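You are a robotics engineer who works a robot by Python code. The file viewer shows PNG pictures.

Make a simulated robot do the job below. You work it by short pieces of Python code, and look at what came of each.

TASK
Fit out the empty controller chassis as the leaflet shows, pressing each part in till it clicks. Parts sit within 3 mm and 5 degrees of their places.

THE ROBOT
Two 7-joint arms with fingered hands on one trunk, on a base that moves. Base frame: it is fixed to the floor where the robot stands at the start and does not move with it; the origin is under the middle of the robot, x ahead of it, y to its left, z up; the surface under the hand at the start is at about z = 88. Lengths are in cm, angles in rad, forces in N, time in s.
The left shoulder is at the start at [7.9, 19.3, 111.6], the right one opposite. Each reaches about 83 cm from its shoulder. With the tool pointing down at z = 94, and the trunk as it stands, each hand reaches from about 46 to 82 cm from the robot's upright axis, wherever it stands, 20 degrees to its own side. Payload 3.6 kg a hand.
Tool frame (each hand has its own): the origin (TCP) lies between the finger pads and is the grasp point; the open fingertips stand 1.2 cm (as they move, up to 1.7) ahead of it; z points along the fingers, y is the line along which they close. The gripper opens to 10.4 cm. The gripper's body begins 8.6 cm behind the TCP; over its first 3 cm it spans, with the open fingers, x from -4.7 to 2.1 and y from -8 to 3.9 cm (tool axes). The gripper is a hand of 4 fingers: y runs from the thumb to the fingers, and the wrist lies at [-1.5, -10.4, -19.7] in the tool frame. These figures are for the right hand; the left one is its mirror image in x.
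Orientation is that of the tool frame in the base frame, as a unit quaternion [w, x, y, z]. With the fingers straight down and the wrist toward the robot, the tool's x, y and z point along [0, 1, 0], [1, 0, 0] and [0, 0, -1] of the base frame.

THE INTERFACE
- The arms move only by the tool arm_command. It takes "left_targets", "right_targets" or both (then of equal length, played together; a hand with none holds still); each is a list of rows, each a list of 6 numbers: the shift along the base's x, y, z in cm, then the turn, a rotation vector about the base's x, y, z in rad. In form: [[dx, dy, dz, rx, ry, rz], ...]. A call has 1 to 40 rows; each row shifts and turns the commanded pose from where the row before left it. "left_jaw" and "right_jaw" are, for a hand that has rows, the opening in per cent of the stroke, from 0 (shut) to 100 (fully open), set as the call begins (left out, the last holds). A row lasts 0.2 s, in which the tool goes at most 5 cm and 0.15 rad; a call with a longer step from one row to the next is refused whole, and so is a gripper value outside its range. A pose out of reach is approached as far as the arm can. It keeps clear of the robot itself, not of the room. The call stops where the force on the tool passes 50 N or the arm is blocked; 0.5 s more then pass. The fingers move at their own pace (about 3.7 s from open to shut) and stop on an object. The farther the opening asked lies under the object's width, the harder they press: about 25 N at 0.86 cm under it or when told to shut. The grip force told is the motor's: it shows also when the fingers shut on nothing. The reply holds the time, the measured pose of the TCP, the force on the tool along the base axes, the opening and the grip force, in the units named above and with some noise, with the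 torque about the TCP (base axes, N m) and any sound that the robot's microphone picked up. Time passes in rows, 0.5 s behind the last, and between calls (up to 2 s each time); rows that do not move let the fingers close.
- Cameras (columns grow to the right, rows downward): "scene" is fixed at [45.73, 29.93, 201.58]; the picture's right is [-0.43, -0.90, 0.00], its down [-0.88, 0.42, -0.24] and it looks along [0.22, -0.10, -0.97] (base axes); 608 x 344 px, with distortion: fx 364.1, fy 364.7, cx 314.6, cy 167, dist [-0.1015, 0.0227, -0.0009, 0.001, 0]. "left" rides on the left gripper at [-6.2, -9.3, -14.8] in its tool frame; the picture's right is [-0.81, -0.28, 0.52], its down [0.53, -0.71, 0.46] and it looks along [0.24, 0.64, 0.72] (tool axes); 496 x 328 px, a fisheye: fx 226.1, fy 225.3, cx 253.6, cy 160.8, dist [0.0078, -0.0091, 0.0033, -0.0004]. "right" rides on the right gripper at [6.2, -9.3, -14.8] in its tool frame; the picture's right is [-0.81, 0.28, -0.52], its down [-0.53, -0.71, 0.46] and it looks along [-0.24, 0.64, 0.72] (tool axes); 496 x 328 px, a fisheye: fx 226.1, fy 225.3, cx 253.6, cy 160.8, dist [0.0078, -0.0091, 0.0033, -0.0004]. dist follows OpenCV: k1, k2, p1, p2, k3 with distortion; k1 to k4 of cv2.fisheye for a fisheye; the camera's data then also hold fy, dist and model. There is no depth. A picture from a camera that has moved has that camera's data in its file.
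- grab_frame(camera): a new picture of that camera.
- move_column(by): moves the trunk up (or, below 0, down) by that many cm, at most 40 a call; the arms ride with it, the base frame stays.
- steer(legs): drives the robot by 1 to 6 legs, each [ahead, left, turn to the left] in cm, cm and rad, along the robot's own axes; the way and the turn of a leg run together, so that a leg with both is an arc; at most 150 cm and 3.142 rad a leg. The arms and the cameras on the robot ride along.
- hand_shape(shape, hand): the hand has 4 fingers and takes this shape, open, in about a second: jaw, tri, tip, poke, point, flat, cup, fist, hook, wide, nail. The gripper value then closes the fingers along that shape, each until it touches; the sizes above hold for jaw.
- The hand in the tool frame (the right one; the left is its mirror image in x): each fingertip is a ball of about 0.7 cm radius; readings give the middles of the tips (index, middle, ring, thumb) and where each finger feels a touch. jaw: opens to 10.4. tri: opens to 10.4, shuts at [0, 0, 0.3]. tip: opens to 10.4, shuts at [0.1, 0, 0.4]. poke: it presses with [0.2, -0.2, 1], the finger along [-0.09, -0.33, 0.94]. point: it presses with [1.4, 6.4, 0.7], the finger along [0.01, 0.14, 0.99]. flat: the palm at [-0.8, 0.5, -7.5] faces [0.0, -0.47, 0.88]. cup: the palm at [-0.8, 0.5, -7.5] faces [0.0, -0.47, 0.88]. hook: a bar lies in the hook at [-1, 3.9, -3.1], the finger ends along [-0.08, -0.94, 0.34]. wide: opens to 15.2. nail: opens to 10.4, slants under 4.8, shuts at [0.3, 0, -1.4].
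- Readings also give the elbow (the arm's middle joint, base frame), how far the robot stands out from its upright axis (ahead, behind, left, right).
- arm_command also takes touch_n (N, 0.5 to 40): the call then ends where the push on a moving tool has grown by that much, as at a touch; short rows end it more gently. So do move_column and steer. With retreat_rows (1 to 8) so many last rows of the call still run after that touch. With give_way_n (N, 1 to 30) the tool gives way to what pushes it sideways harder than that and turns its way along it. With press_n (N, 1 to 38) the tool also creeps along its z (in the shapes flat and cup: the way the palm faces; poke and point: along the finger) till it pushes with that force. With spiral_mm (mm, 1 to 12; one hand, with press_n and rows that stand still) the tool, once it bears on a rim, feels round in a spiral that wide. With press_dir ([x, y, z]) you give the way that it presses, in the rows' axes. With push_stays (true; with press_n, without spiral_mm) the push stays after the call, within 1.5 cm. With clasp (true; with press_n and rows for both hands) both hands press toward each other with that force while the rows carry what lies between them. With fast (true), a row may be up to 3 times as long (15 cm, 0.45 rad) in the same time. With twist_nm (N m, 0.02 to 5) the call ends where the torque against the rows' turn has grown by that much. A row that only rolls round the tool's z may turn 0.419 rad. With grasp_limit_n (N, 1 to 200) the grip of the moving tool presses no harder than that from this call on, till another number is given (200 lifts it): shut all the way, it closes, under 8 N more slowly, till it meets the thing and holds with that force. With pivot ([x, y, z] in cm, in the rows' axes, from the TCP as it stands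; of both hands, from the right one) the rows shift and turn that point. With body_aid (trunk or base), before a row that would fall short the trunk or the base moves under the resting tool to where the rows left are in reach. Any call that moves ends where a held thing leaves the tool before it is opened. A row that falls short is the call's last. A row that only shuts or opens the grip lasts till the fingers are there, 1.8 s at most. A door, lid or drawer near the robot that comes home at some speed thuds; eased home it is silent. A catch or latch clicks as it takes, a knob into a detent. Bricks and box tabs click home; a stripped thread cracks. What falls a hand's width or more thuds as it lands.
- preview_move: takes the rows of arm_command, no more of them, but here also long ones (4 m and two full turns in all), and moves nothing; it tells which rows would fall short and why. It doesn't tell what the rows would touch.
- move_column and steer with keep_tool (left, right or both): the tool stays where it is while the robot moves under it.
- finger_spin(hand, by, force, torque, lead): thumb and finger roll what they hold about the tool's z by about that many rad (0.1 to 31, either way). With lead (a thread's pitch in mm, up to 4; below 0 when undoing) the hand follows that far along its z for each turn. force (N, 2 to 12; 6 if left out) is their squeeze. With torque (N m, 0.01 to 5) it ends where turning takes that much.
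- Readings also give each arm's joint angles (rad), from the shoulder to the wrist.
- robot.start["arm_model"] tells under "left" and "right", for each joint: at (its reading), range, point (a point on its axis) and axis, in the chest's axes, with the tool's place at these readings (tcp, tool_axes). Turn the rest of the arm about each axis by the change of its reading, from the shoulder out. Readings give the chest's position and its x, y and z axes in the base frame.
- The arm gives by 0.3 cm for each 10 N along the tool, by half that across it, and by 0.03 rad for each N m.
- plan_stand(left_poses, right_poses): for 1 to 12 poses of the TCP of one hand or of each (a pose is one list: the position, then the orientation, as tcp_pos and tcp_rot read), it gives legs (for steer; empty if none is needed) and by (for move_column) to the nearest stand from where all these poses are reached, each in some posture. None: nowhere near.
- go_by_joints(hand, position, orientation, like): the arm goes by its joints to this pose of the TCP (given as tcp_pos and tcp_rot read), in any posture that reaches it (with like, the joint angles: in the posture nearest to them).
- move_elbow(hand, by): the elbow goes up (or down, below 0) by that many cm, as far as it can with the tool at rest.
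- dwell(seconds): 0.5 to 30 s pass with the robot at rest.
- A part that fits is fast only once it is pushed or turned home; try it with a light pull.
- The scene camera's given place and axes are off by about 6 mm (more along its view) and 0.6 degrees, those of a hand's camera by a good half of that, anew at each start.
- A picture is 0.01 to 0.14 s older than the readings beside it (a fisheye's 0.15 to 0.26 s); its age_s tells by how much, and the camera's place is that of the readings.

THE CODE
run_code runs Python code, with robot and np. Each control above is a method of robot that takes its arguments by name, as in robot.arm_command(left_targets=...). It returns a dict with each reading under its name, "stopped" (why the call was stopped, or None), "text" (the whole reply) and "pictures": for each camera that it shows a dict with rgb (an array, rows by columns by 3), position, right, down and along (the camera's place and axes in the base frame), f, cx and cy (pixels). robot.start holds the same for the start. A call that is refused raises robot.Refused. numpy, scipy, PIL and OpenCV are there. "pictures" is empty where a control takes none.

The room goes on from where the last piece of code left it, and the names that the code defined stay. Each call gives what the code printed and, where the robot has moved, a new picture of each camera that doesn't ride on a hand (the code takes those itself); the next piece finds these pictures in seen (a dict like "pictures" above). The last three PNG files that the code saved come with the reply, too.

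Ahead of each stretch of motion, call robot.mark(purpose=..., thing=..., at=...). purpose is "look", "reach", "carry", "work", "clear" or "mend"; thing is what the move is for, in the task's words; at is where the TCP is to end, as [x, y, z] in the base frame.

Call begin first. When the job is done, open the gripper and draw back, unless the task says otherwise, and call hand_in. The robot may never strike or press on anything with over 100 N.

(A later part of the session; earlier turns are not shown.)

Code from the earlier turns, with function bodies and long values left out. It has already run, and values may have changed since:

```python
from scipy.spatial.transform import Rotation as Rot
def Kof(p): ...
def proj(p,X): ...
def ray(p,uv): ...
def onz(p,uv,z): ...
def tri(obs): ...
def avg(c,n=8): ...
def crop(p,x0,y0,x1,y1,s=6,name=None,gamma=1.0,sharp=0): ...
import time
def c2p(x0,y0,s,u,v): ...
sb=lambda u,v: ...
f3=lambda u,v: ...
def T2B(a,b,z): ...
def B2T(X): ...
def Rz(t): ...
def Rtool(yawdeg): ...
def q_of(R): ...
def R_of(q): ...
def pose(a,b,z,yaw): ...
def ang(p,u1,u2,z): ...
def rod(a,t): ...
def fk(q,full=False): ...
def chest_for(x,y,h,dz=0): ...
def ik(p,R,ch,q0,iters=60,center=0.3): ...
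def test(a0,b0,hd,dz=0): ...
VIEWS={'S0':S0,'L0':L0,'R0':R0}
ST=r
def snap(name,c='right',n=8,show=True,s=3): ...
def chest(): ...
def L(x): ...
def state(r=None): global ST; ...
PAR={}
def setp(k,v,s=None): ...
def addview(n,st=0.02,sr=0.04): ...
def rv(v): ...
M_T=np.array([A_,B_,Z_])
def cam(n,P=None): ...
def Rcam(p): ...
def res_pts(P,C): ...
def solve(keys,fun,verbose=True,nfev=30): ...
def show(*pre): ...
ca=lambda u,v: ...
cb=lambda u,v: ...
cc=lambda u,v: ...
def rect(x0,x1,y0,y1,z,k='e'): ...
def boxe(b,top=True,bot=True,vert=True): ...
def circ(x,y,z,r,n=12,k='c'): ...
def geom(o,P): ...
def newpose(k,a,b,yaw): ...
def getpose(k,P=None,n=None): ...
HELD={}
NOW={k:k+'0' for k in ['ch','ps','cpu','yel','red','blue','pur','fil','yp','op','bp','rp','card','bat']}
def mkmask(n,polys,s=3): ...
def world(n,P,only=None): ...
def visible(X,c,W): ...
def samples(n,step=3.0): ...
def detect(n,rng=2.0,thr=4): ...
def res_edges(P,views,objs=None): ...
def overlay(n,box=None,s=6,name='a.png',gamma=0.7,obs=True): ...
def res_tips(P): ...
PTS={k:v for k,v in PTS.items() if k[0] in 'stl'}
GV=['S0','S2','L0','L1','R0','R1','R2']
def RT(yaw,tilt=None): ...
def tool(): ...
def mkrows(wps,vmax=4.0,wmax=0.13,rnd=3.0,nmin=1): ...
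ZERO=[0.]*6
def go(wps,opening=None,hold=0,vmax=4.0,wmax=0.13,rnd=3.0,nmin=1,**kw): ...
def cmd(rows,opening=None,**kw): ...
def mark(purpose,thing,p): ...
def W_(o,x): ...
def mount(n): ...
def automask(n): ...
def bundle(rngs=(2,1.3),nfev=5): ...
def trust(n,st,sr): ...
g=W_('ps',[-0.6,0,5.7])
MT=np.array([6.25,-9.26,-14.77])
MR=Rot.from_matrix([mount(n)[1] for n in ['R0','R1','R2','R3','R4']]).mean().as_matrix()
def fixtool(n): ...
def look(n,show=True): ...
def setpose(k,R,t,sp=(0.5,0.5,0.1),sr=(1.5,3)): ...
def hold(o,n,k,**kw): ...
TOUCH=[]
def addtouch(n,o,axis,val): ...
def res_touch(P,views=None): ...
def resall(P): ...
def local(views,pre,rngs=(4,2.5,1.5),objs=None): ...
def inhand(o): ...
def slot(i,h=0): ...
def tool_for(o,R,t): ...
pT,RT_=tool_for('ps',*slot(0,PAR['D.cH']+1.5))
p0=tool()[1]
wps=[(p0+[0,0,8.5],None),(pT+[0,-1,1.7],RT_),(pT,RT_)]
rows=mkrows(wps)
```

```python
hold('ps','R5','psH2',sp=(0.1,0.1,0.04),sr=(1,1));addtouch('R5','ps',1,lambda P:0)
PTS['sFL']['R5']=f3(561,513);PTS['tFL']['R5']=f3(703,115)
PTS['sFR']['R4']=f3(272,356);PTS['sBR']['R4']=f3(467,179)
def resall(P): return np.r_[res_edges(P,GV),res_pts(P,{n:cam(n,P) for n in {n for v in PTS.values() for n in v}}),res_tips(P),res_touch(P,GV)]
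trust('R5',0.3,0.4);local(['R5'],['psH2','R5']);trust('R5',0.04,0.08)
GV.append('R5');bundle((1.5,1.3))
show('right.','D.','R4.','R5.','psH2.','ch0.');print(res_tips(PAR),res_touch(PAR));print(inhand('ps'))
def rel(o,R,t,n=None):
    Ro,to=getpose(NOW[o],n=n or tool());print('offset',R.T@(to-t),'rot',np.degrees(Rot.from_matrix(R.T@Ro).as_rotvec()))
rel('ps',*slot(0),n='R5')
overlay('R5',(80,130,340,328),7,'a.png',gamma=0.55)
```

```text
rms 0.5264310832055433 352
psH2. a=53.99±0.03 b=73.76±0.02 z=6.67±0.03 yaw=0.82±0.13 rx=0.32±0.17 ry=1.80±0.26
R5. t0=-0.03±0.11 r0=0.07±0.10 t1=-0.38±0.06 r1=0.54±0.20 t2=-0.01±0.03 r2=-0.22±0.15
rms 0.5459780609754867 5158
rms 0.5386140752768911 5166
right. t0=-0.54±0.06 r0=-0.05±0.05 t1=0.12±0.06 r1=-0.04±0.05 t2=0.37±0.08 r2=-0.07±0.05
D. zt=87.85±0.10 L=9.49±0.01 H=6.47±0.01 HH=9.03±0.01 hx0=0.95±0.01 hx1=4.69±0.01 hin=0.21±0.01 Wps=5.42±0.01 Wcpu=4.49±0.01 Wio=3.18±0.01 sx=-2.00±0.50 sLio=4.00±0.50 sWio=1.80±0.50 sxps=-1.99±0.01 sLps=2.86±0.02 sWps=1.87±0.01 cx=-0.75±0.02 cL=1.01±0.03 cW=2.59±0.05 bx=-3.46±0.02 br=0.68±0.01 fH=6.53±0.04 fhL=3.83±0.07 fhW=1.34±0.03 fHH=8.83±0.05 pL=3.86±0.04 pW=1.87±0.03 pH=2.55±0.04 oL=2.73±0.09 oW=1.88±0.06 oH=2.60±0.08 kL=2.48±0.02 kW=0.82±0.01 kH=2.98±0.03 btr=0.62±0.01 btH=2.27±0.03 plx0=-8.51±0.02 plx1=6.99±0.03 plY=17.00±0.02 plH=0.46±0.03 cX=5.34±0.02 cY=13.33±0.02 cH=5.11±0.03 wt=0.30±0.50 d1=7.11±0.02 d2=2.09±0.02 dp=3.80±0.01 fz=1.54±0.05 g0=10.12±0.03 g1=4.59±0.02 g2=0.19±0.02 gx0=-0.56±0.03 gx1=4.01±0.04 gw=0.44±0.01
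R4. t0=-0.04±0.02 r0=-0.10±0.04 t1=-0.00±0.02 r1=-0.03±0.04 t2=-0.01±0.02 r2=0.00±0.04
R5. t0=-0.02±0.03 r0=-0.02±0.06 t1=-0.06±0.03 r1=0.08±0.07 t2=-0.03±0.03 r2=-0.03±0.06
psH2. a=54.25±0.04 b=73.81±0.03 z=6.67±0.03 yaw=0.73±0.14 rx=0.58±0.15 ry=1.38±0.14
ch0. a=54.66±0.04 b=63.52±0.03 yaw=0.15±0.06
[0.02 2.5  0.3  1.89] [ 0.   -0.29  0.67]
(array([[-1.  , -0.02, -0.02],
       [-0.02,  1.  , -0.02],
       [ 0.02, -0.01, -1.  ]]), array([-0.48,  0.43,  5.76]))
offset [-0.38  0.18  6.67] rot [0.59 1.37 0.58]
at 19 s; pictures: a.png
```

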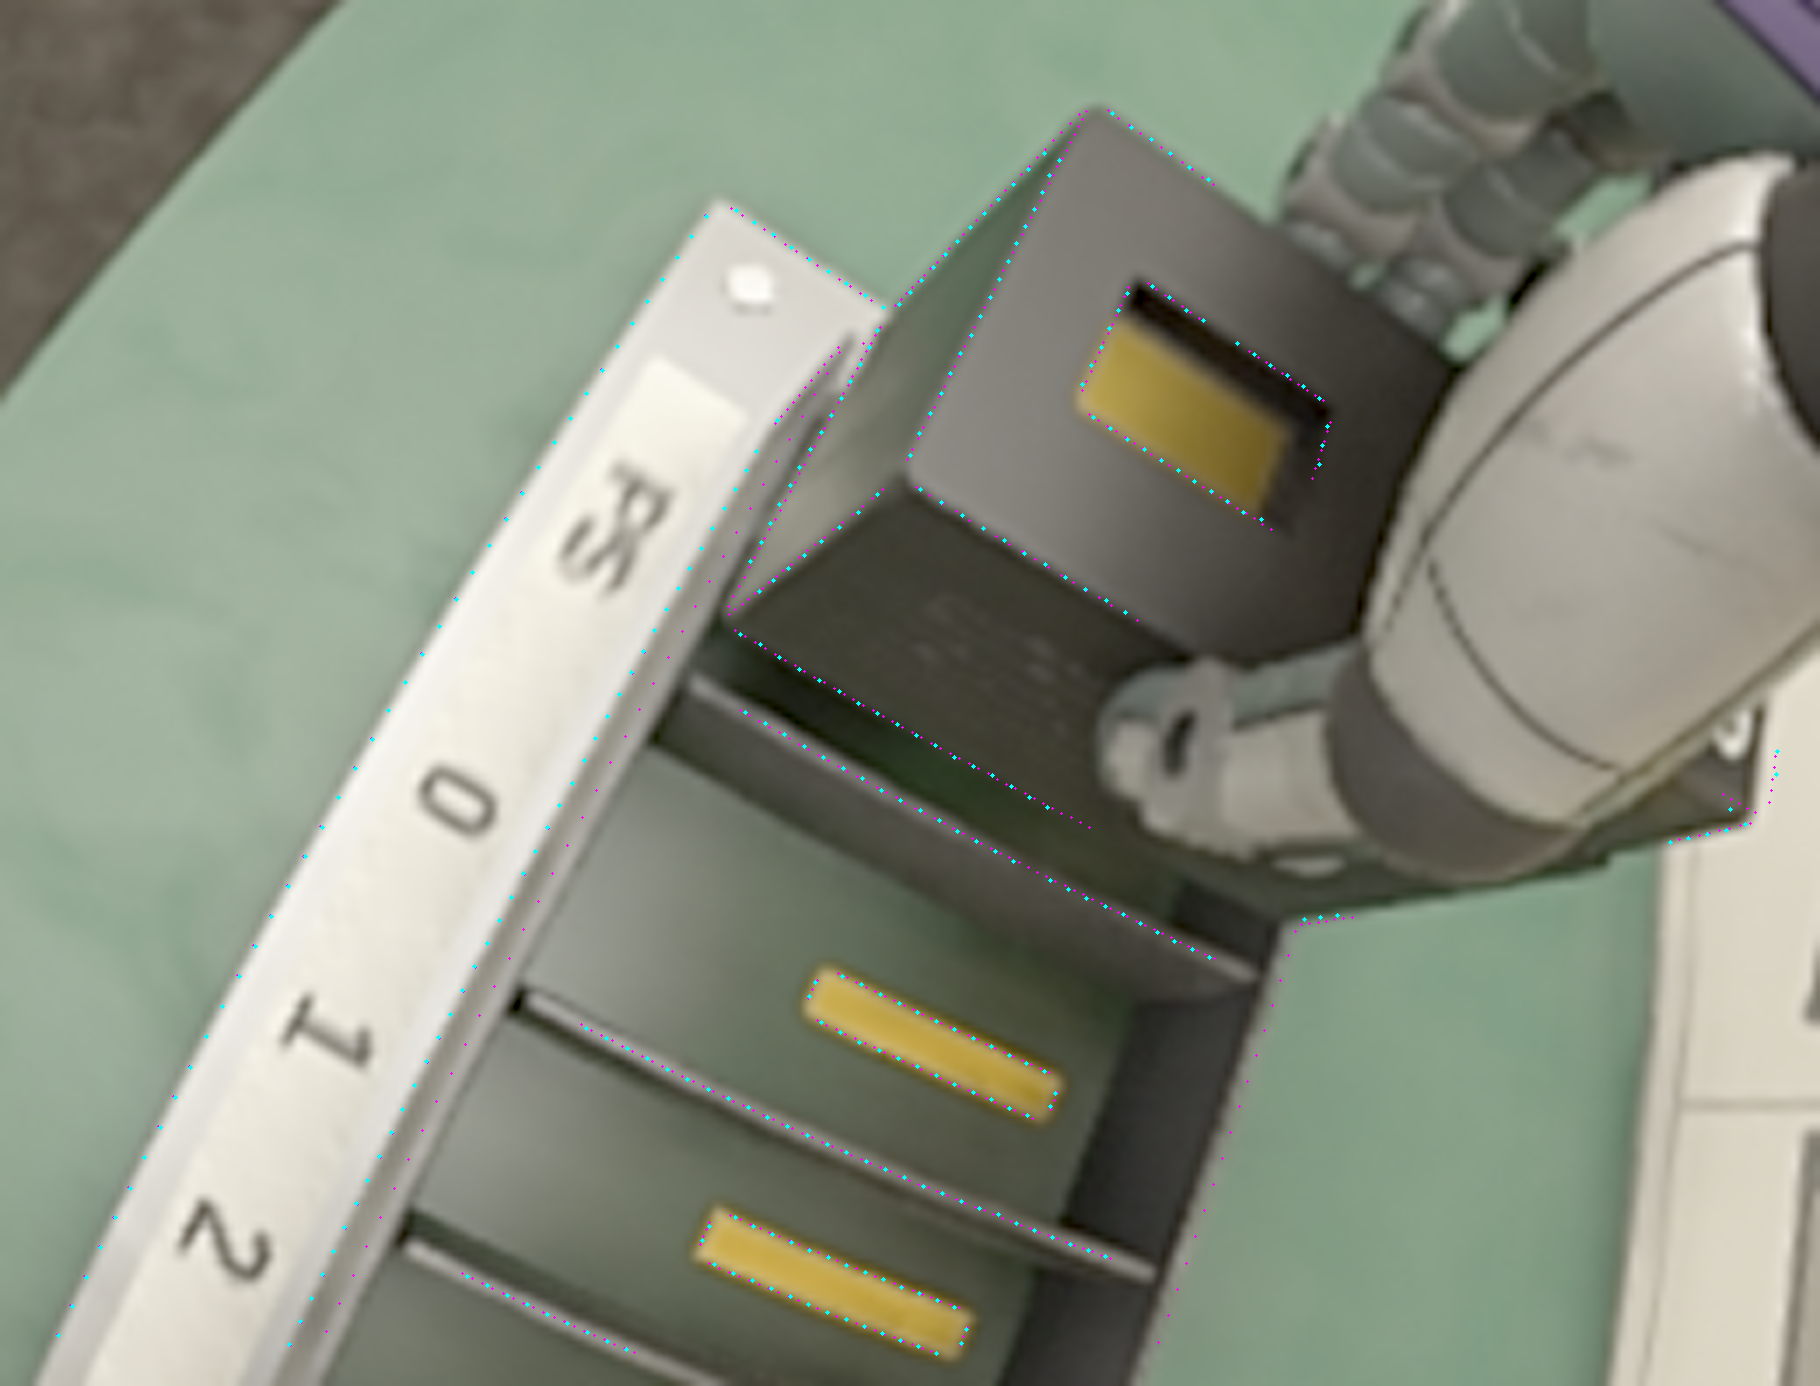

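```python
_tool=tool
def tool():
    for n in reversed(list(VIEWS)):
        if VIEWS[n].get('st') is ST: return VIEWS[n]['tool']
    return _tool()
VIEWS['R5']['st']=ST
_look=look
def look(n,show=True):
    p=_look(n,show);p['st']=ST;return p
p1,Rg=tool_for('ps',*slot(0,5.7));p2,_=tool_for('ps',*slot(0,1.2))
mark('carry','power module',p2)
go([(p1,Rg),(p2,Rg)],vmax=0.45,wmax=0.03,rnd=0.2,touch_n=8)
rel('ps',*slot(0))
```

```text
t 22.2 tcp [53.9  73.26 95.32] yaw 91.01 z [ 1.45 -0.75] F [-0.57  0.84 -1.8 ] T [-0.03  0.06 -0.02] open 4.61 gf 24.5 stop stopped in row 15 (right hand): the force on the tool changed by as much as was asked; the commanded pose now lies on the row's line, as far along as the tool got ["right joints allow a turn about the tool's z of: [3.491, -1.396]", 'heard: snap', "stopped in row 15 (right hand): the force on the tool changed by as much as was asked; the commanded pose now lies on the row's line, as far along as the tool got"]
offset [-0.11 -0.01  1.72] rot [ 0.1  -0.09 -0.05]
at 22 s; pictures: scene
```

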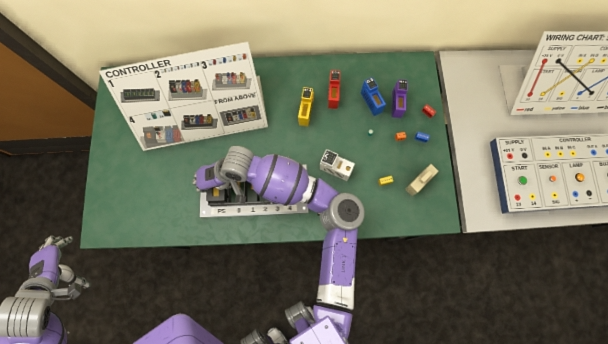

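```python
mark('work','power module',tool()[1])
cmd([ZERO]*4,press_n=14,press_dir=[0,0,-1]);print(ST.get('right_mean force'));rel('ps',*slot(0))
look('R6')
cmd([[0,0,0.08,0,0,0]]*7,touch_n=7+max(0,ST['right_force'][2]));rel('ps',*slot(0))
```

```text
t 23.1 tcp [54.   73.38 95.21] yaw 91.01 z [ 1.53 -0.61] F [-0.29  0.42 11.5 ] T [-0.01  0.02 -0.02] open 4.58 gf 25.4 stop None ["right joints allow a turn about the tool's z of: [3.491, -1.396]"]
[0.73, 1.34, 6.17]
offset [-0.    0.12  1.61] rot [ 0.24 -0.17 -0.05]
t 24.8 tcp [54.01 73.37 95.25] yaw 91.12 z [ 1.33 -0.77] F [-0.2   1.76  3.4 ] T [0.05 0.   0.02] open 4.58 gf 24.9 stop None ["right joints allow a turn about the tool's z of: [3.491, -1.396]"]
offset [-0.02  0.09  1.65] rot [0.08 0.03 0.06]
at 25 s; pictures: scene, R6.png
```

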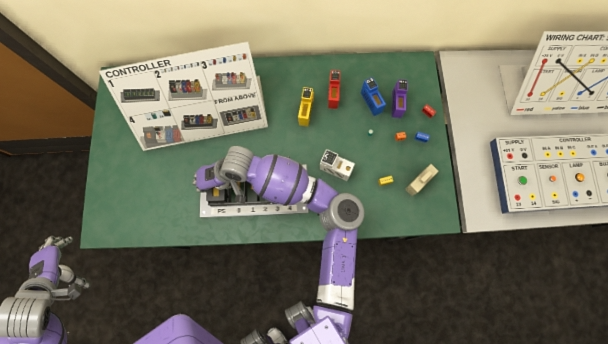

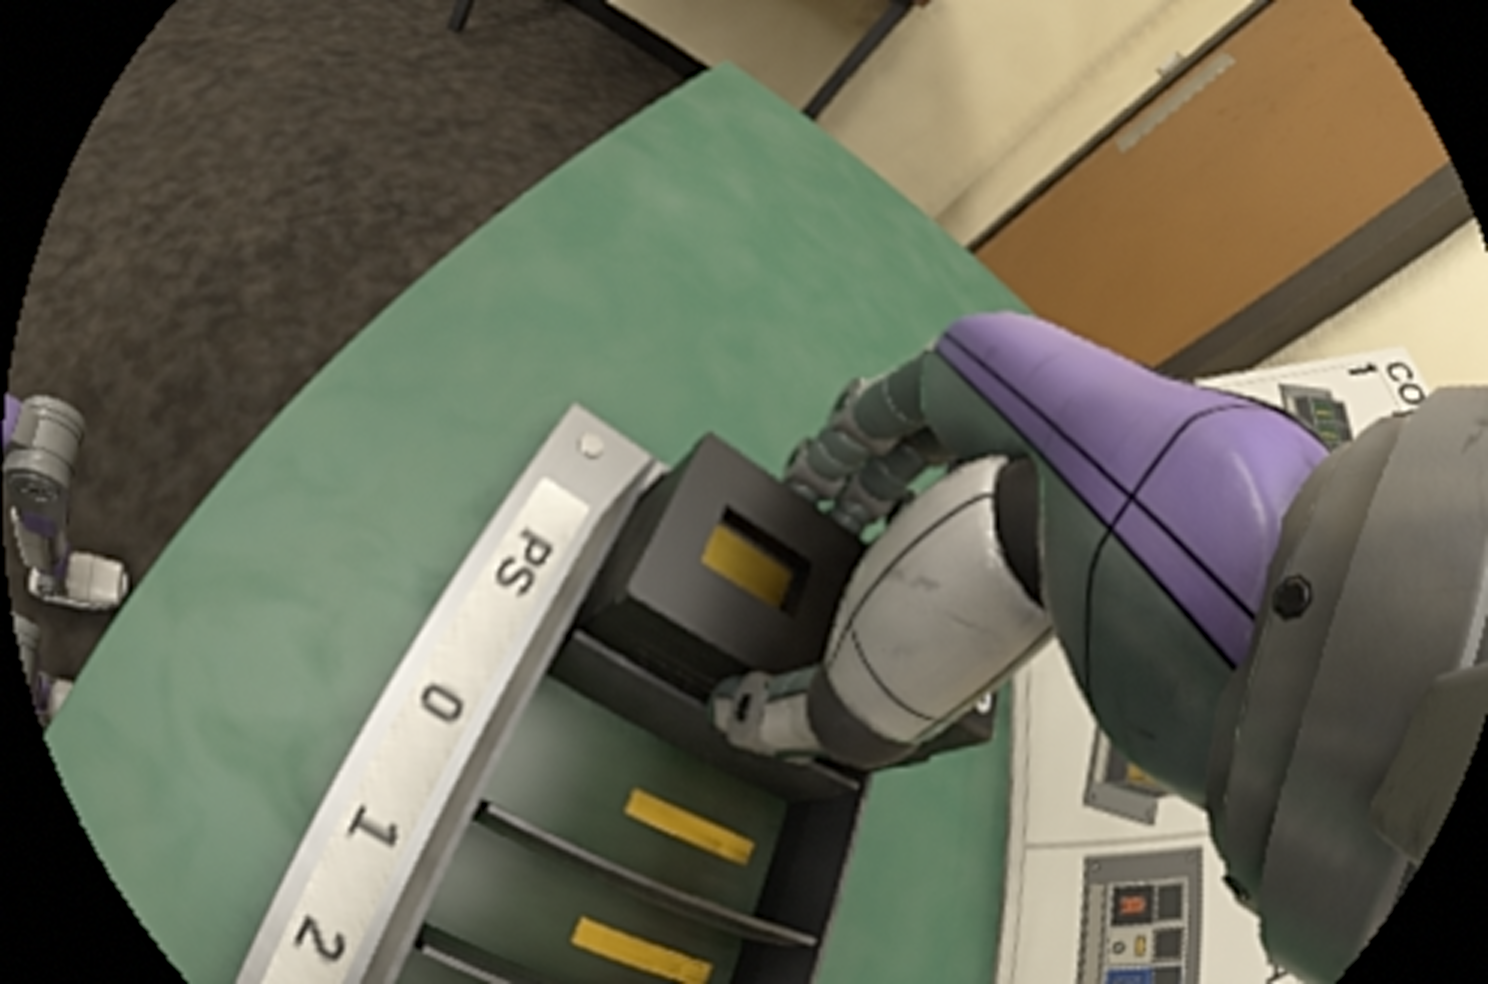

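```python
cmd([[0,0,0.12,0,0,0]]*3+[ZERO]*2,touch_n=12);rel('ps',*slot(0));print(ST.get('right_mean force'))
crop(VIEWS['R6'],350,275,420,328,20,'a.png',sharp=0.7)
crop(VIEWS['R5'],320,275,390,328,20,'b.png',sharp=0.7)
```

```text
t 25.9 tcp [53.81 73.29 95.26] yaw 91.11 z [ 1.41 -1.11] F [-0.37  3.97 -3.4 ] T [0.04 0.04 0.04] open 4.58 gf 24.6 stop None ["right joints allow a turn about the tool's z of: [3.491, -1.396]"]
offset [-0.21 -0.01  1.66] rot [-0.26 -0.04  0.06]
[1.54, 3.05, -4.14]
at 26 s; pictures: scene, a.png, b.png
```

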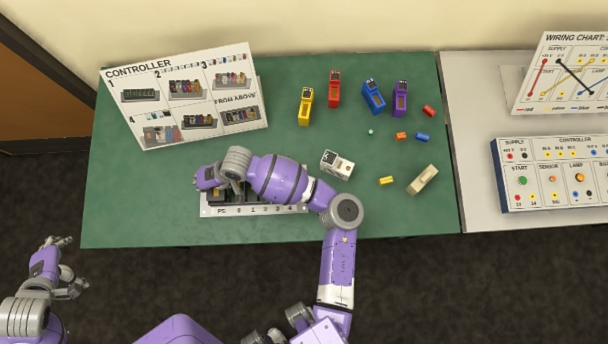

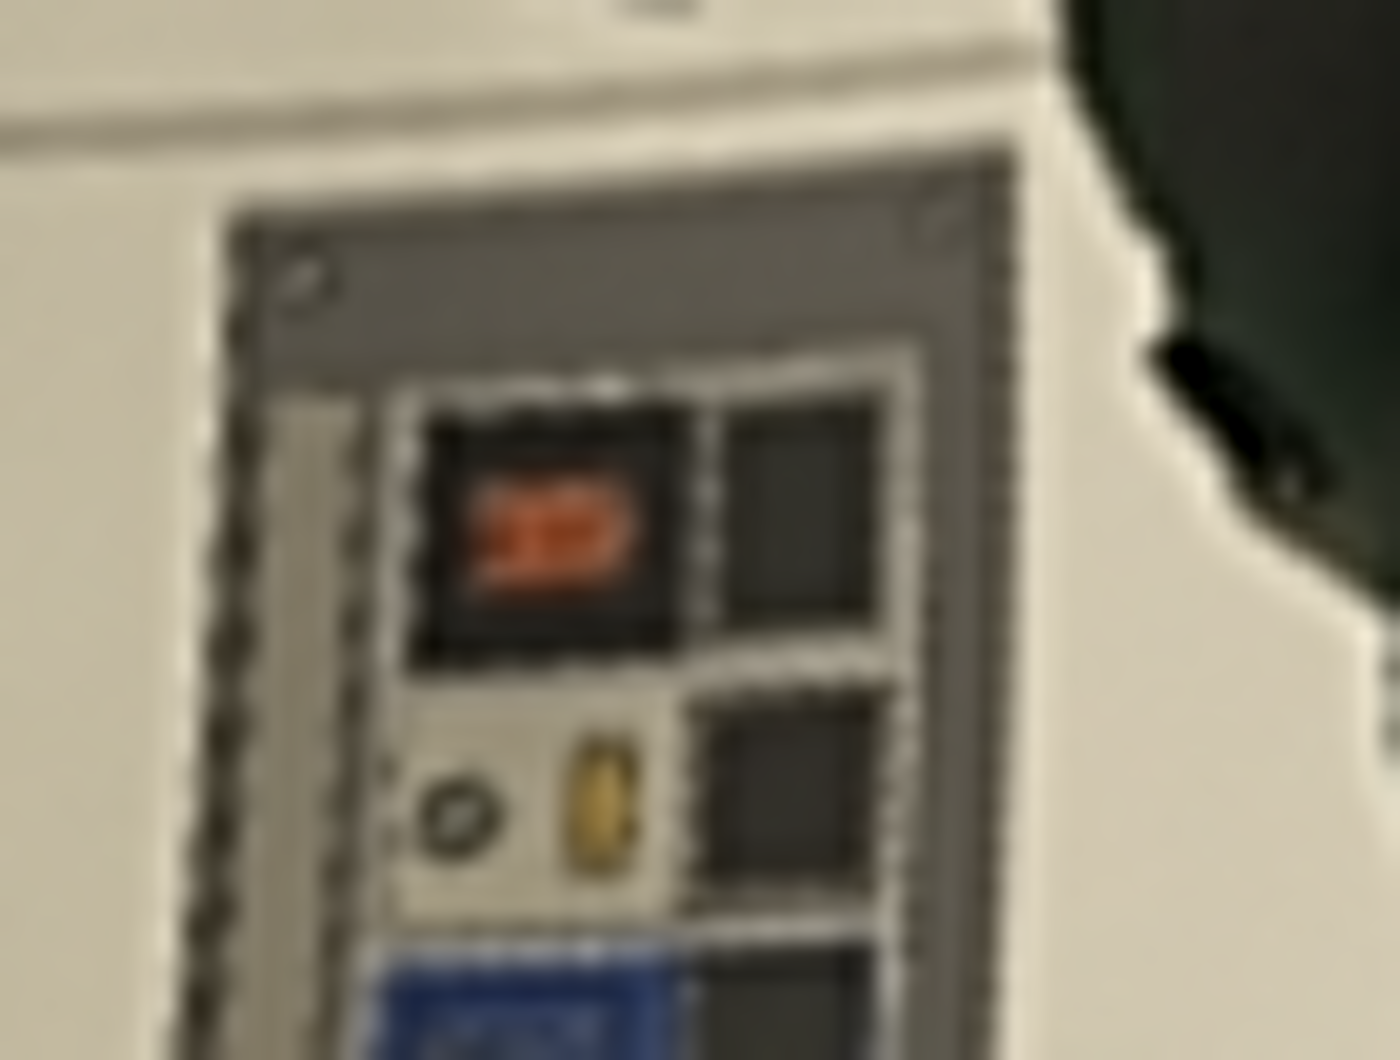

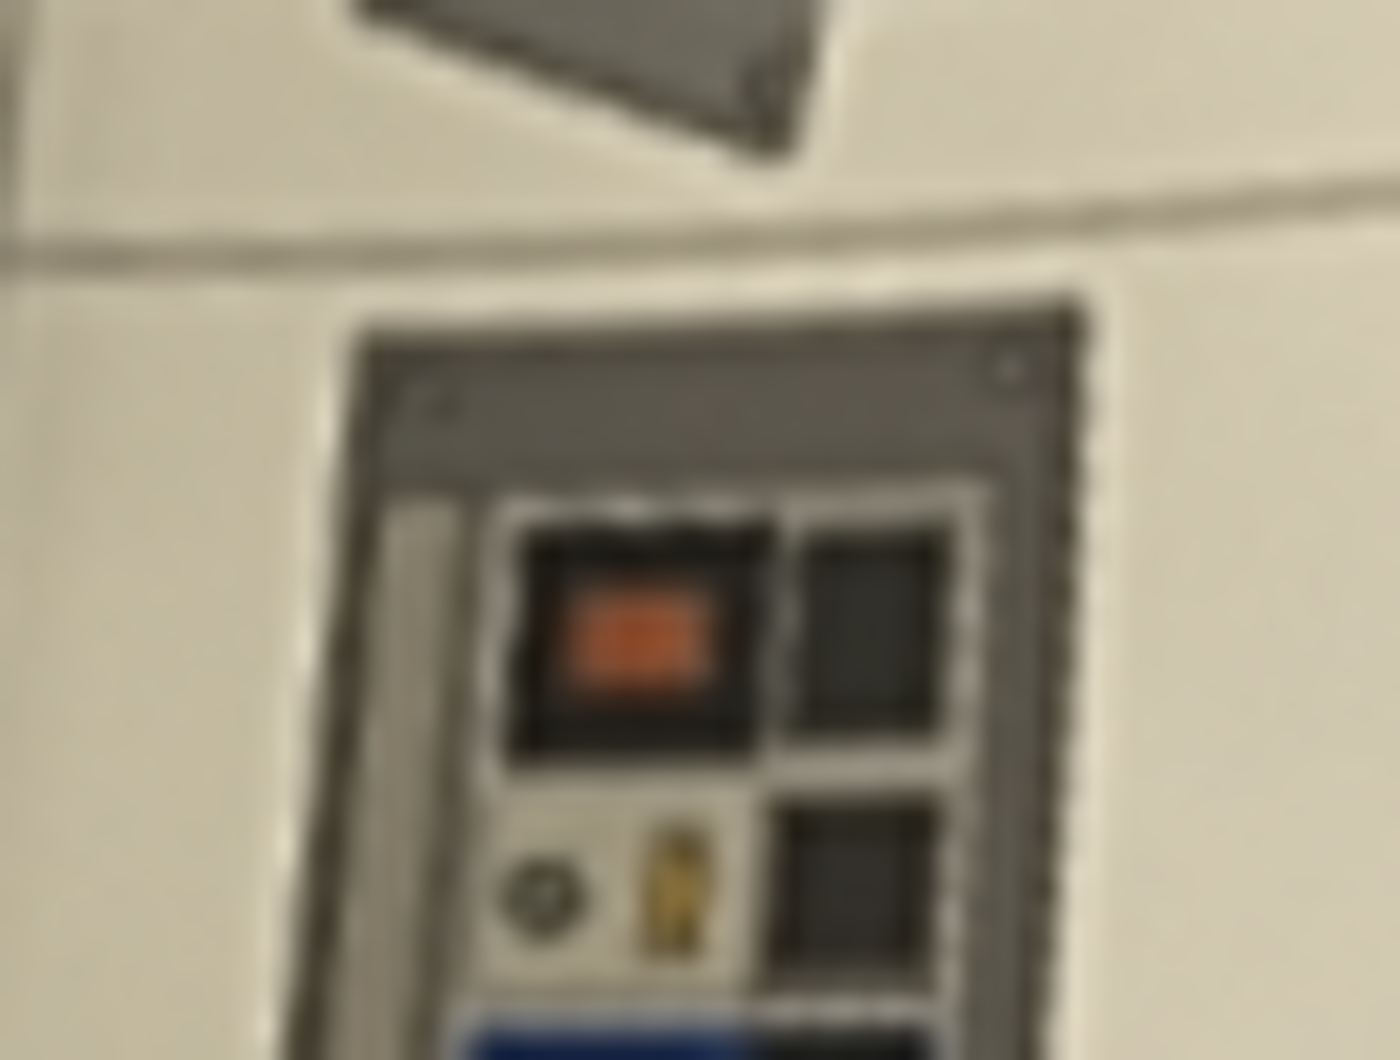

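```python
cmd([[0,0,0.1,0,0,0]]*2+[ZERO]*3);rel('ps',*slot(0));print(ST.get('right_mean force'))
```

```text
t 27.0 tcp [53.76 73.28 95.28] yaw 91.23 z [ 1.18 -1.15] F [-0.6   3.76 -6.4 ] T [0.06 0.04 0.07] open 4.62 gf 25.7 stop None ["right joints allow a turn about the tool's z of: [3.491, -1.396]"]
offset [-0.28 -0.02  1.67] rot [-0.31  0.18  0.17]
[1.13, 3.97, -6.67]
at 27 s; pictures: scene
```

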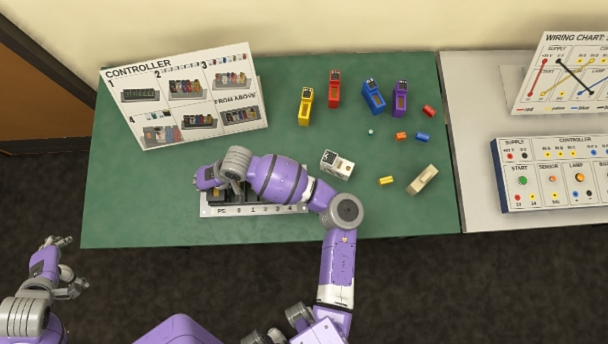

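```python
def place(o,k,R,t,sp=(0.05,0.05,0.15),sr=(0.2,0.3)):
    setpose(k,R,t,sp,sr);NOW[o]=k
place('ps','ps1',*slot(0,1.62));VIEWS['R6']['objs']['ps']='ps1'
p0=tool()[1]
mark('clear','power module',p0+[0,0,6])
cmd([ZERO]*2,opening=7.0)
hc=(PAR['D.hx0']+PAR['D.hx1'])/2
g=W_('cpu',[hc,0,12.5]);print(g)
mark('reach','CPU module',g)
go([(p0+[0,0,7.5],None),(g+[0,0,2.5],RT(PAR['cpu0.yaw'])),(g,None)],rnd=2.5)
r=robot.hand_shape(shape='tri',hand='right');state(r);print(ST['right_fingertips'])
look('R7');
```

```text
t 29.3 tcp [53.76 73.31 95.26] yaw 91.23 z [ 1.18 -1.15] F [ 0.35  1.23 -0.6 ] T [-0.02 -0.01 -0.03] open 7.22 gf 0.1 stop None ["right joints allow a turn about the tool's z of: [3.491, -1.396]"]
[ 61.23  39.64 100.35]
t 32.5 tcp [ 61.43  39.72 100.62] yaw 62.24 z [0.12 0.11] F [-0.49  0.12  0.  ] T [ 0.02 -0.01  0.04] open 7.2 gf 0.0 stop None ["right joints allow a turn about the tool's z of: [1.92, -1.047]"]
t 33.4 tcp [ 61.42  39.74 100.65] yaw 62.39 z [0.23 0.1 ] F [ 0.32  0.02 -0.2 ] T [-0.01  0.02  0.02] open 9.7 gf 0.0 stop None []
[[0.93, 5.72, 0.29], [-0.89, 5.84, 0.44], [-2.5, -0.69, -5.24], [0.03, -5.94, 0.12]]
at 34 s; pictures: scene, R7.png
```

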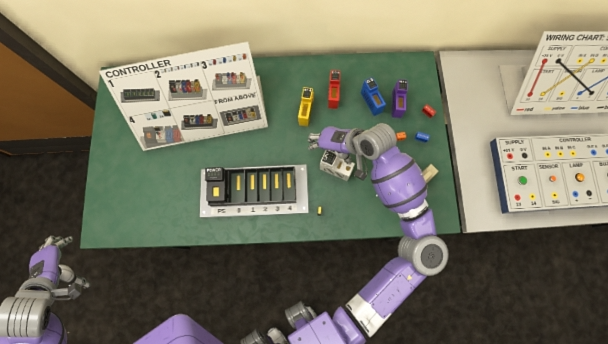

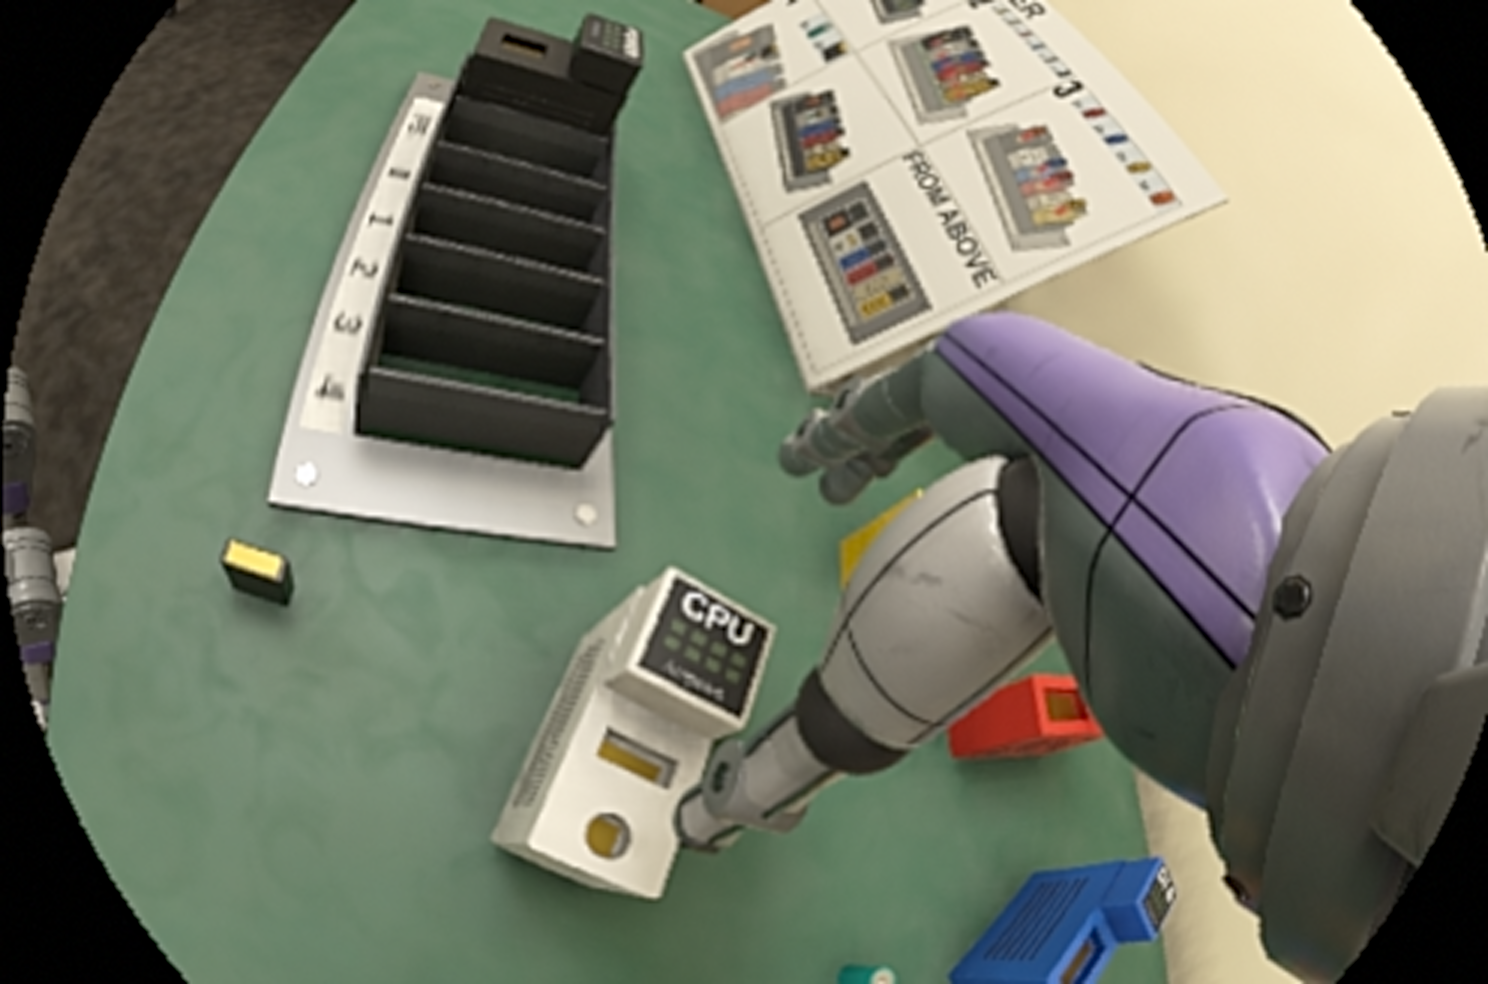

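```python
PTS['sFR']['R7']=f3(306,472);PTS['sBR']['R7']=f3(585,513);PTS['lBL']['R7']=f3(683,50);PTS['sFL']['R6']=f3(589,444)
trust('R6',0.08,0.15);trust('R7',0.04,0.08);GV+=['R6','R7'];GV.remove('R3');GV.remove('S0')
t=time.time();bundle((2.5,1.3));print(time.time()-t)
show('right.','D.','R4.','R5.','R6.','R7.','ps1.','cpu0.','ch0.');print(res_tips(PAR),res_touch(PAR));rel('ps',*slot(0))
overlay('R7',(60,0,400,328),5,'a.png')
```

```text
rms 0.6208244976876689 5078
rms 0.5539944630093109 5023
20.79573345184326
right. t0=-0.53±0.05 r0=-0.04±0.05 t1=0.16±0.06 r1=-0.00±0.05 t2=0.42±0.08 r2=-0.12±0.05
D. zt=87.78±0.10 L=9.49±0.01 H=6.49±0.01 HH=9.04±0.02 hx0=0.95±0.01 hx1=4.67±0.01 hin=0.18±0.01 Wps=5.42±0.01 Wcpu=4.46±0.01 Wio=3.18±0.01 sx=-1.97±0.06 sLio=4.10±0.11 sWio=1.78±0.06 sxps=-1.98±0.01 sLps=2.87±0.02 sWps=1.87±0.01 cx=-0.74±0.01 cL=1.02±0.02 cW=2.62±0.03 bx=-3.45±0.02 br=0.70±0.01 fH=6.55±0.04 fhL=3.85±0.07 fhW=1.33±0.03 fHH=8.86±0.05 pL=3.86±0.04 pW=1.86±0.03 pH=2.57±0.04 oL=2.75±0.10 oW=1.89±0.07 oH=2.61±0.08 kL=2.47±0.03 kW=0.82±0.01 kH=2.94±0.03 btr=0.63±0.02 btH=2.32±0.04 plx0=-8.49±0.01 plx1=6.98±0.02 plY=17.00±0.02 plH=0.48±0.03 cX=5.35±0.01 cY=13.32±0.02 cH=5.14±0.03 wt=0.30±0.50 d1=7.10±0.02 d2=2.08±0.02 dp=3.80±0.01 fz=1.58±0.05 g0=10.11±0.03 g1=4.58±0.02 g2=0.18±0.02 gx0=-0.55±0.03 gx1=4.00±0.03 gw=0.43±0.00
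R4. t0=-0.04±0.02 r0=-0.09±0.04 t1=-0.02±0.02 r1=-0.03±0.04 t2=-0.03±0.02 r2=-0.00±0.04
R5. t0=-0.01±0.03 r0=-0.02±0.06 t1=-0.05±0.03 r1=0.06±0.06 t2=-0.04±0.03 r2=-0.00±0.06
R6. t0=0.03±0.04 r0=0.12±0.08 t1=0.02±0.04 r1=0.04±0.10 t2=0.02±0.03 r2=0.02±0.07
R7. t0=-0.03±0.03 r0=-0.07±0.04 t1=0.01±0.03 r1=0.06±0.05 t2=0.04±0.02 r2=-0.04±0.04
ps1. a=54.58±0.03 b=73.61±0.03 z=1.64±0.03 yaw=0.00±0.14 rx=0.03±0.15 ry=0.15±0.15
cpu0. a=59.93±0.03 b=37.11±0.03 yaw=62.95±0.09
ch0. a=54.69±0.03 b=63.52±0.03 yaw=0.16±0.05
[-0.08  2.3   0.25  1.71] [ 0.   -0.87  0.4 ]
offset [-0.08 -0.01  1.64] rot [ 0.03  0.15 -0.15]
at 34 s; pictures: a.png
```

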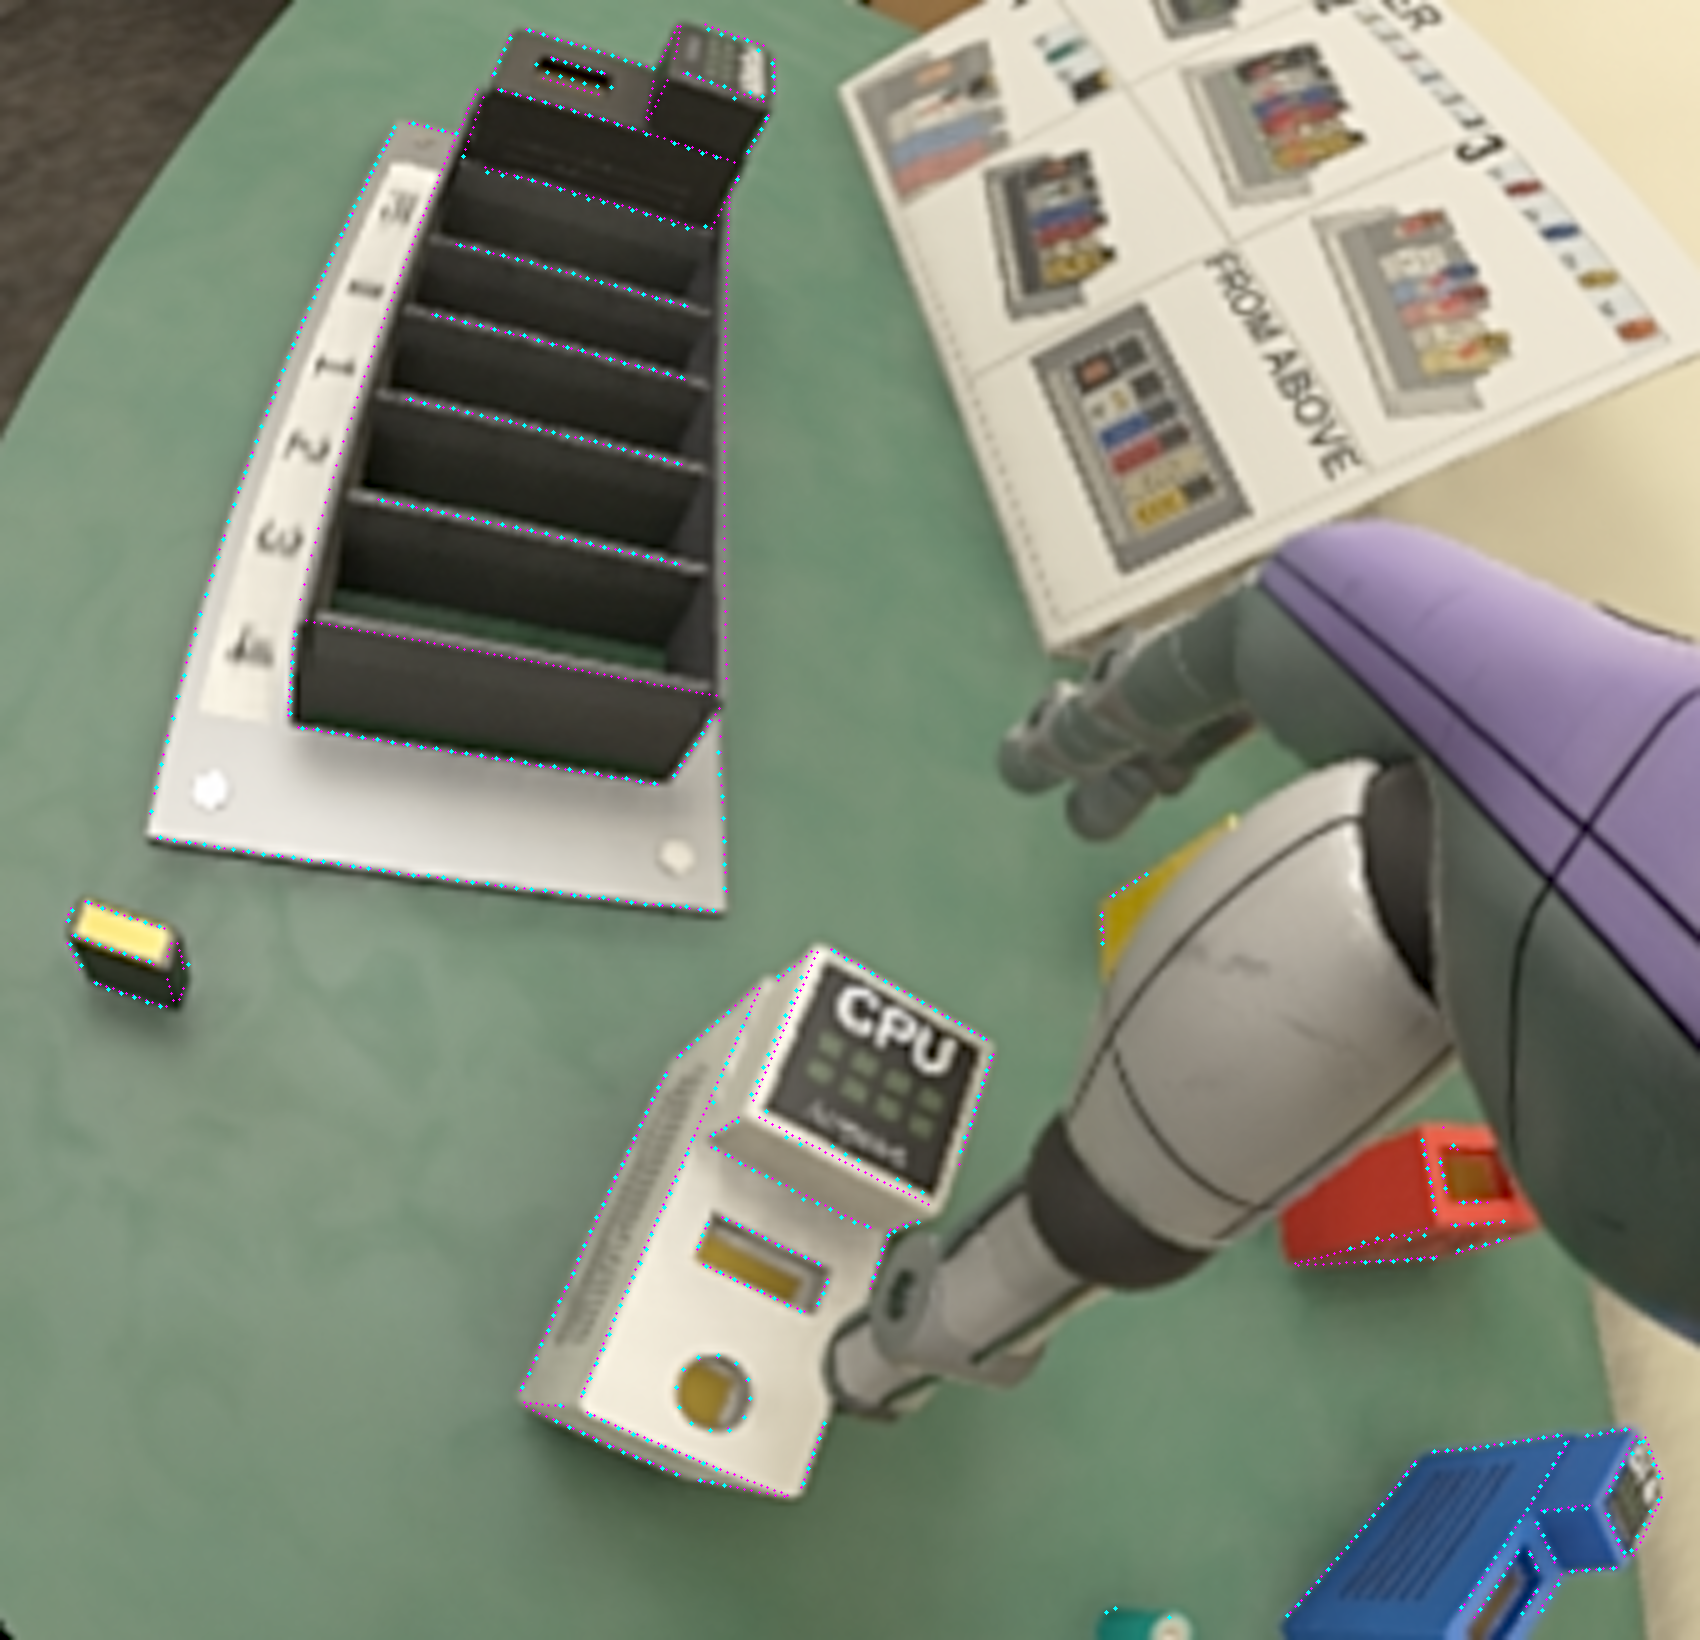

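```python
hc=2.78
g=W_('cpu',[hc,0,8.05]);print(g)
mark('reach','CPU module',g)
go([(g,RT(PAR['cpu0.yaw']))],opening=0,vmax=2,hold=10)
print(ST['right_fingertips'],ST.get('right_touch'),ST.get('right_mean force'))
look('R8');
```

```text
[61.2  39.58 95.83]
t 37.0 tcp [61.04 39.59 95.84] yaw 62.75 z [ 0.11 -0.23] F [-0.17 -0.62  0.3 ] T [-0.04  0.03  0.04] open 5.62 gf 17.1 stop None ["right joints allow a turn about the tool's z of: [2.094, -1.222]"]
[[0.89, 5.56, 0.33], [-0.97, 2.69, 0.22], [-2.46, -0.65, -5.4], [-0.01, -2.7, 0.28]] [None, None, None, [0.25, -2.38, 0.69]] [-0.1, -0.15, 0.11]
at 37 s; pictures: scene, R8.png
```

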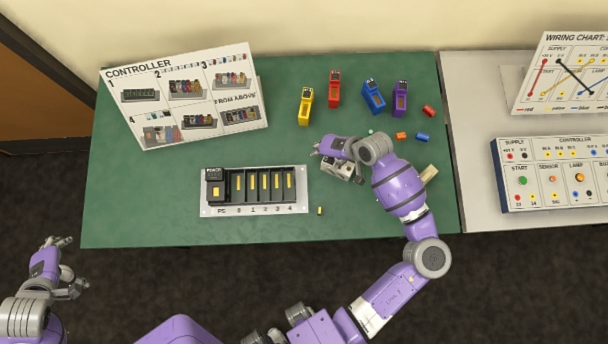

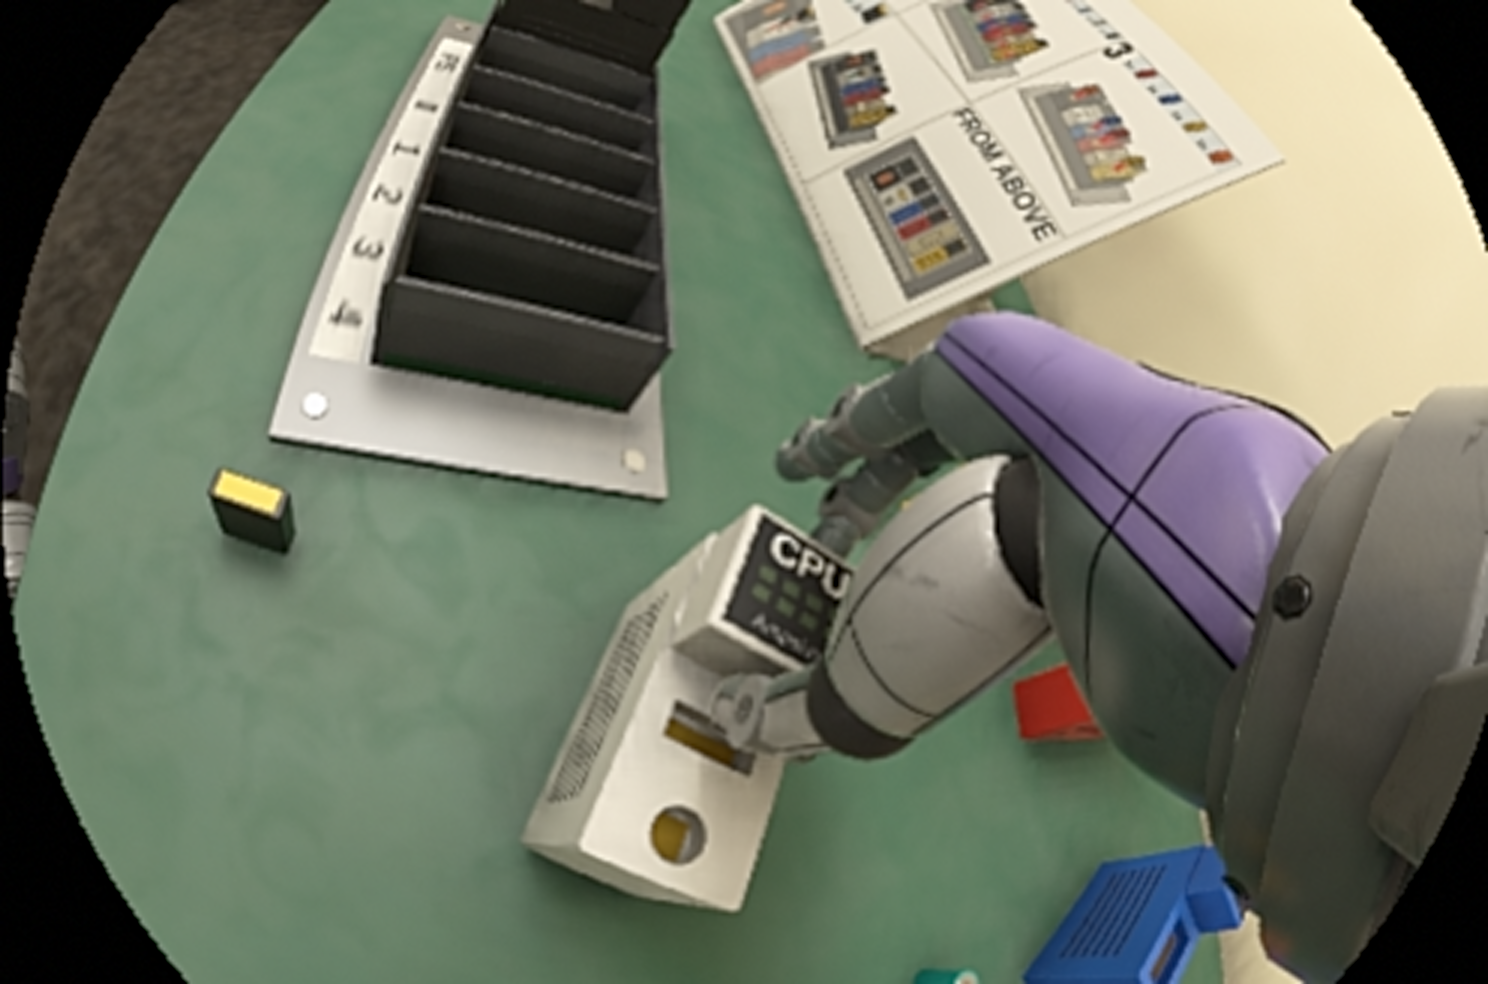

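```python
state(robot.dwell(seconds=0.5))
print(ST['right_fingertips'],ST.get('right_touch'),ST.get('right_mean force'))
look('R8');
```

```text
t 37.6 tcp [61.06 39.64 95.82] yaw 62.75 z [0.12 0.11] F [-0.17 -0.62  0.3 ] T [ 0.05 -0.08  0.  ] open 4.89 gf 25.1 stop None []
[[0.8, 3.37, 0.69], [-0.93, 2.93, 0.4], [-2.47, -0.7, -5.97], [0.45, -1.86, 0.19]] [None, [-0.87, 2.49, 0.39], None, [0.34, -1.3, 0.22]] [-0.24, -0.02, 0.26]
at 38 s; pictures: scene, R8.png
```

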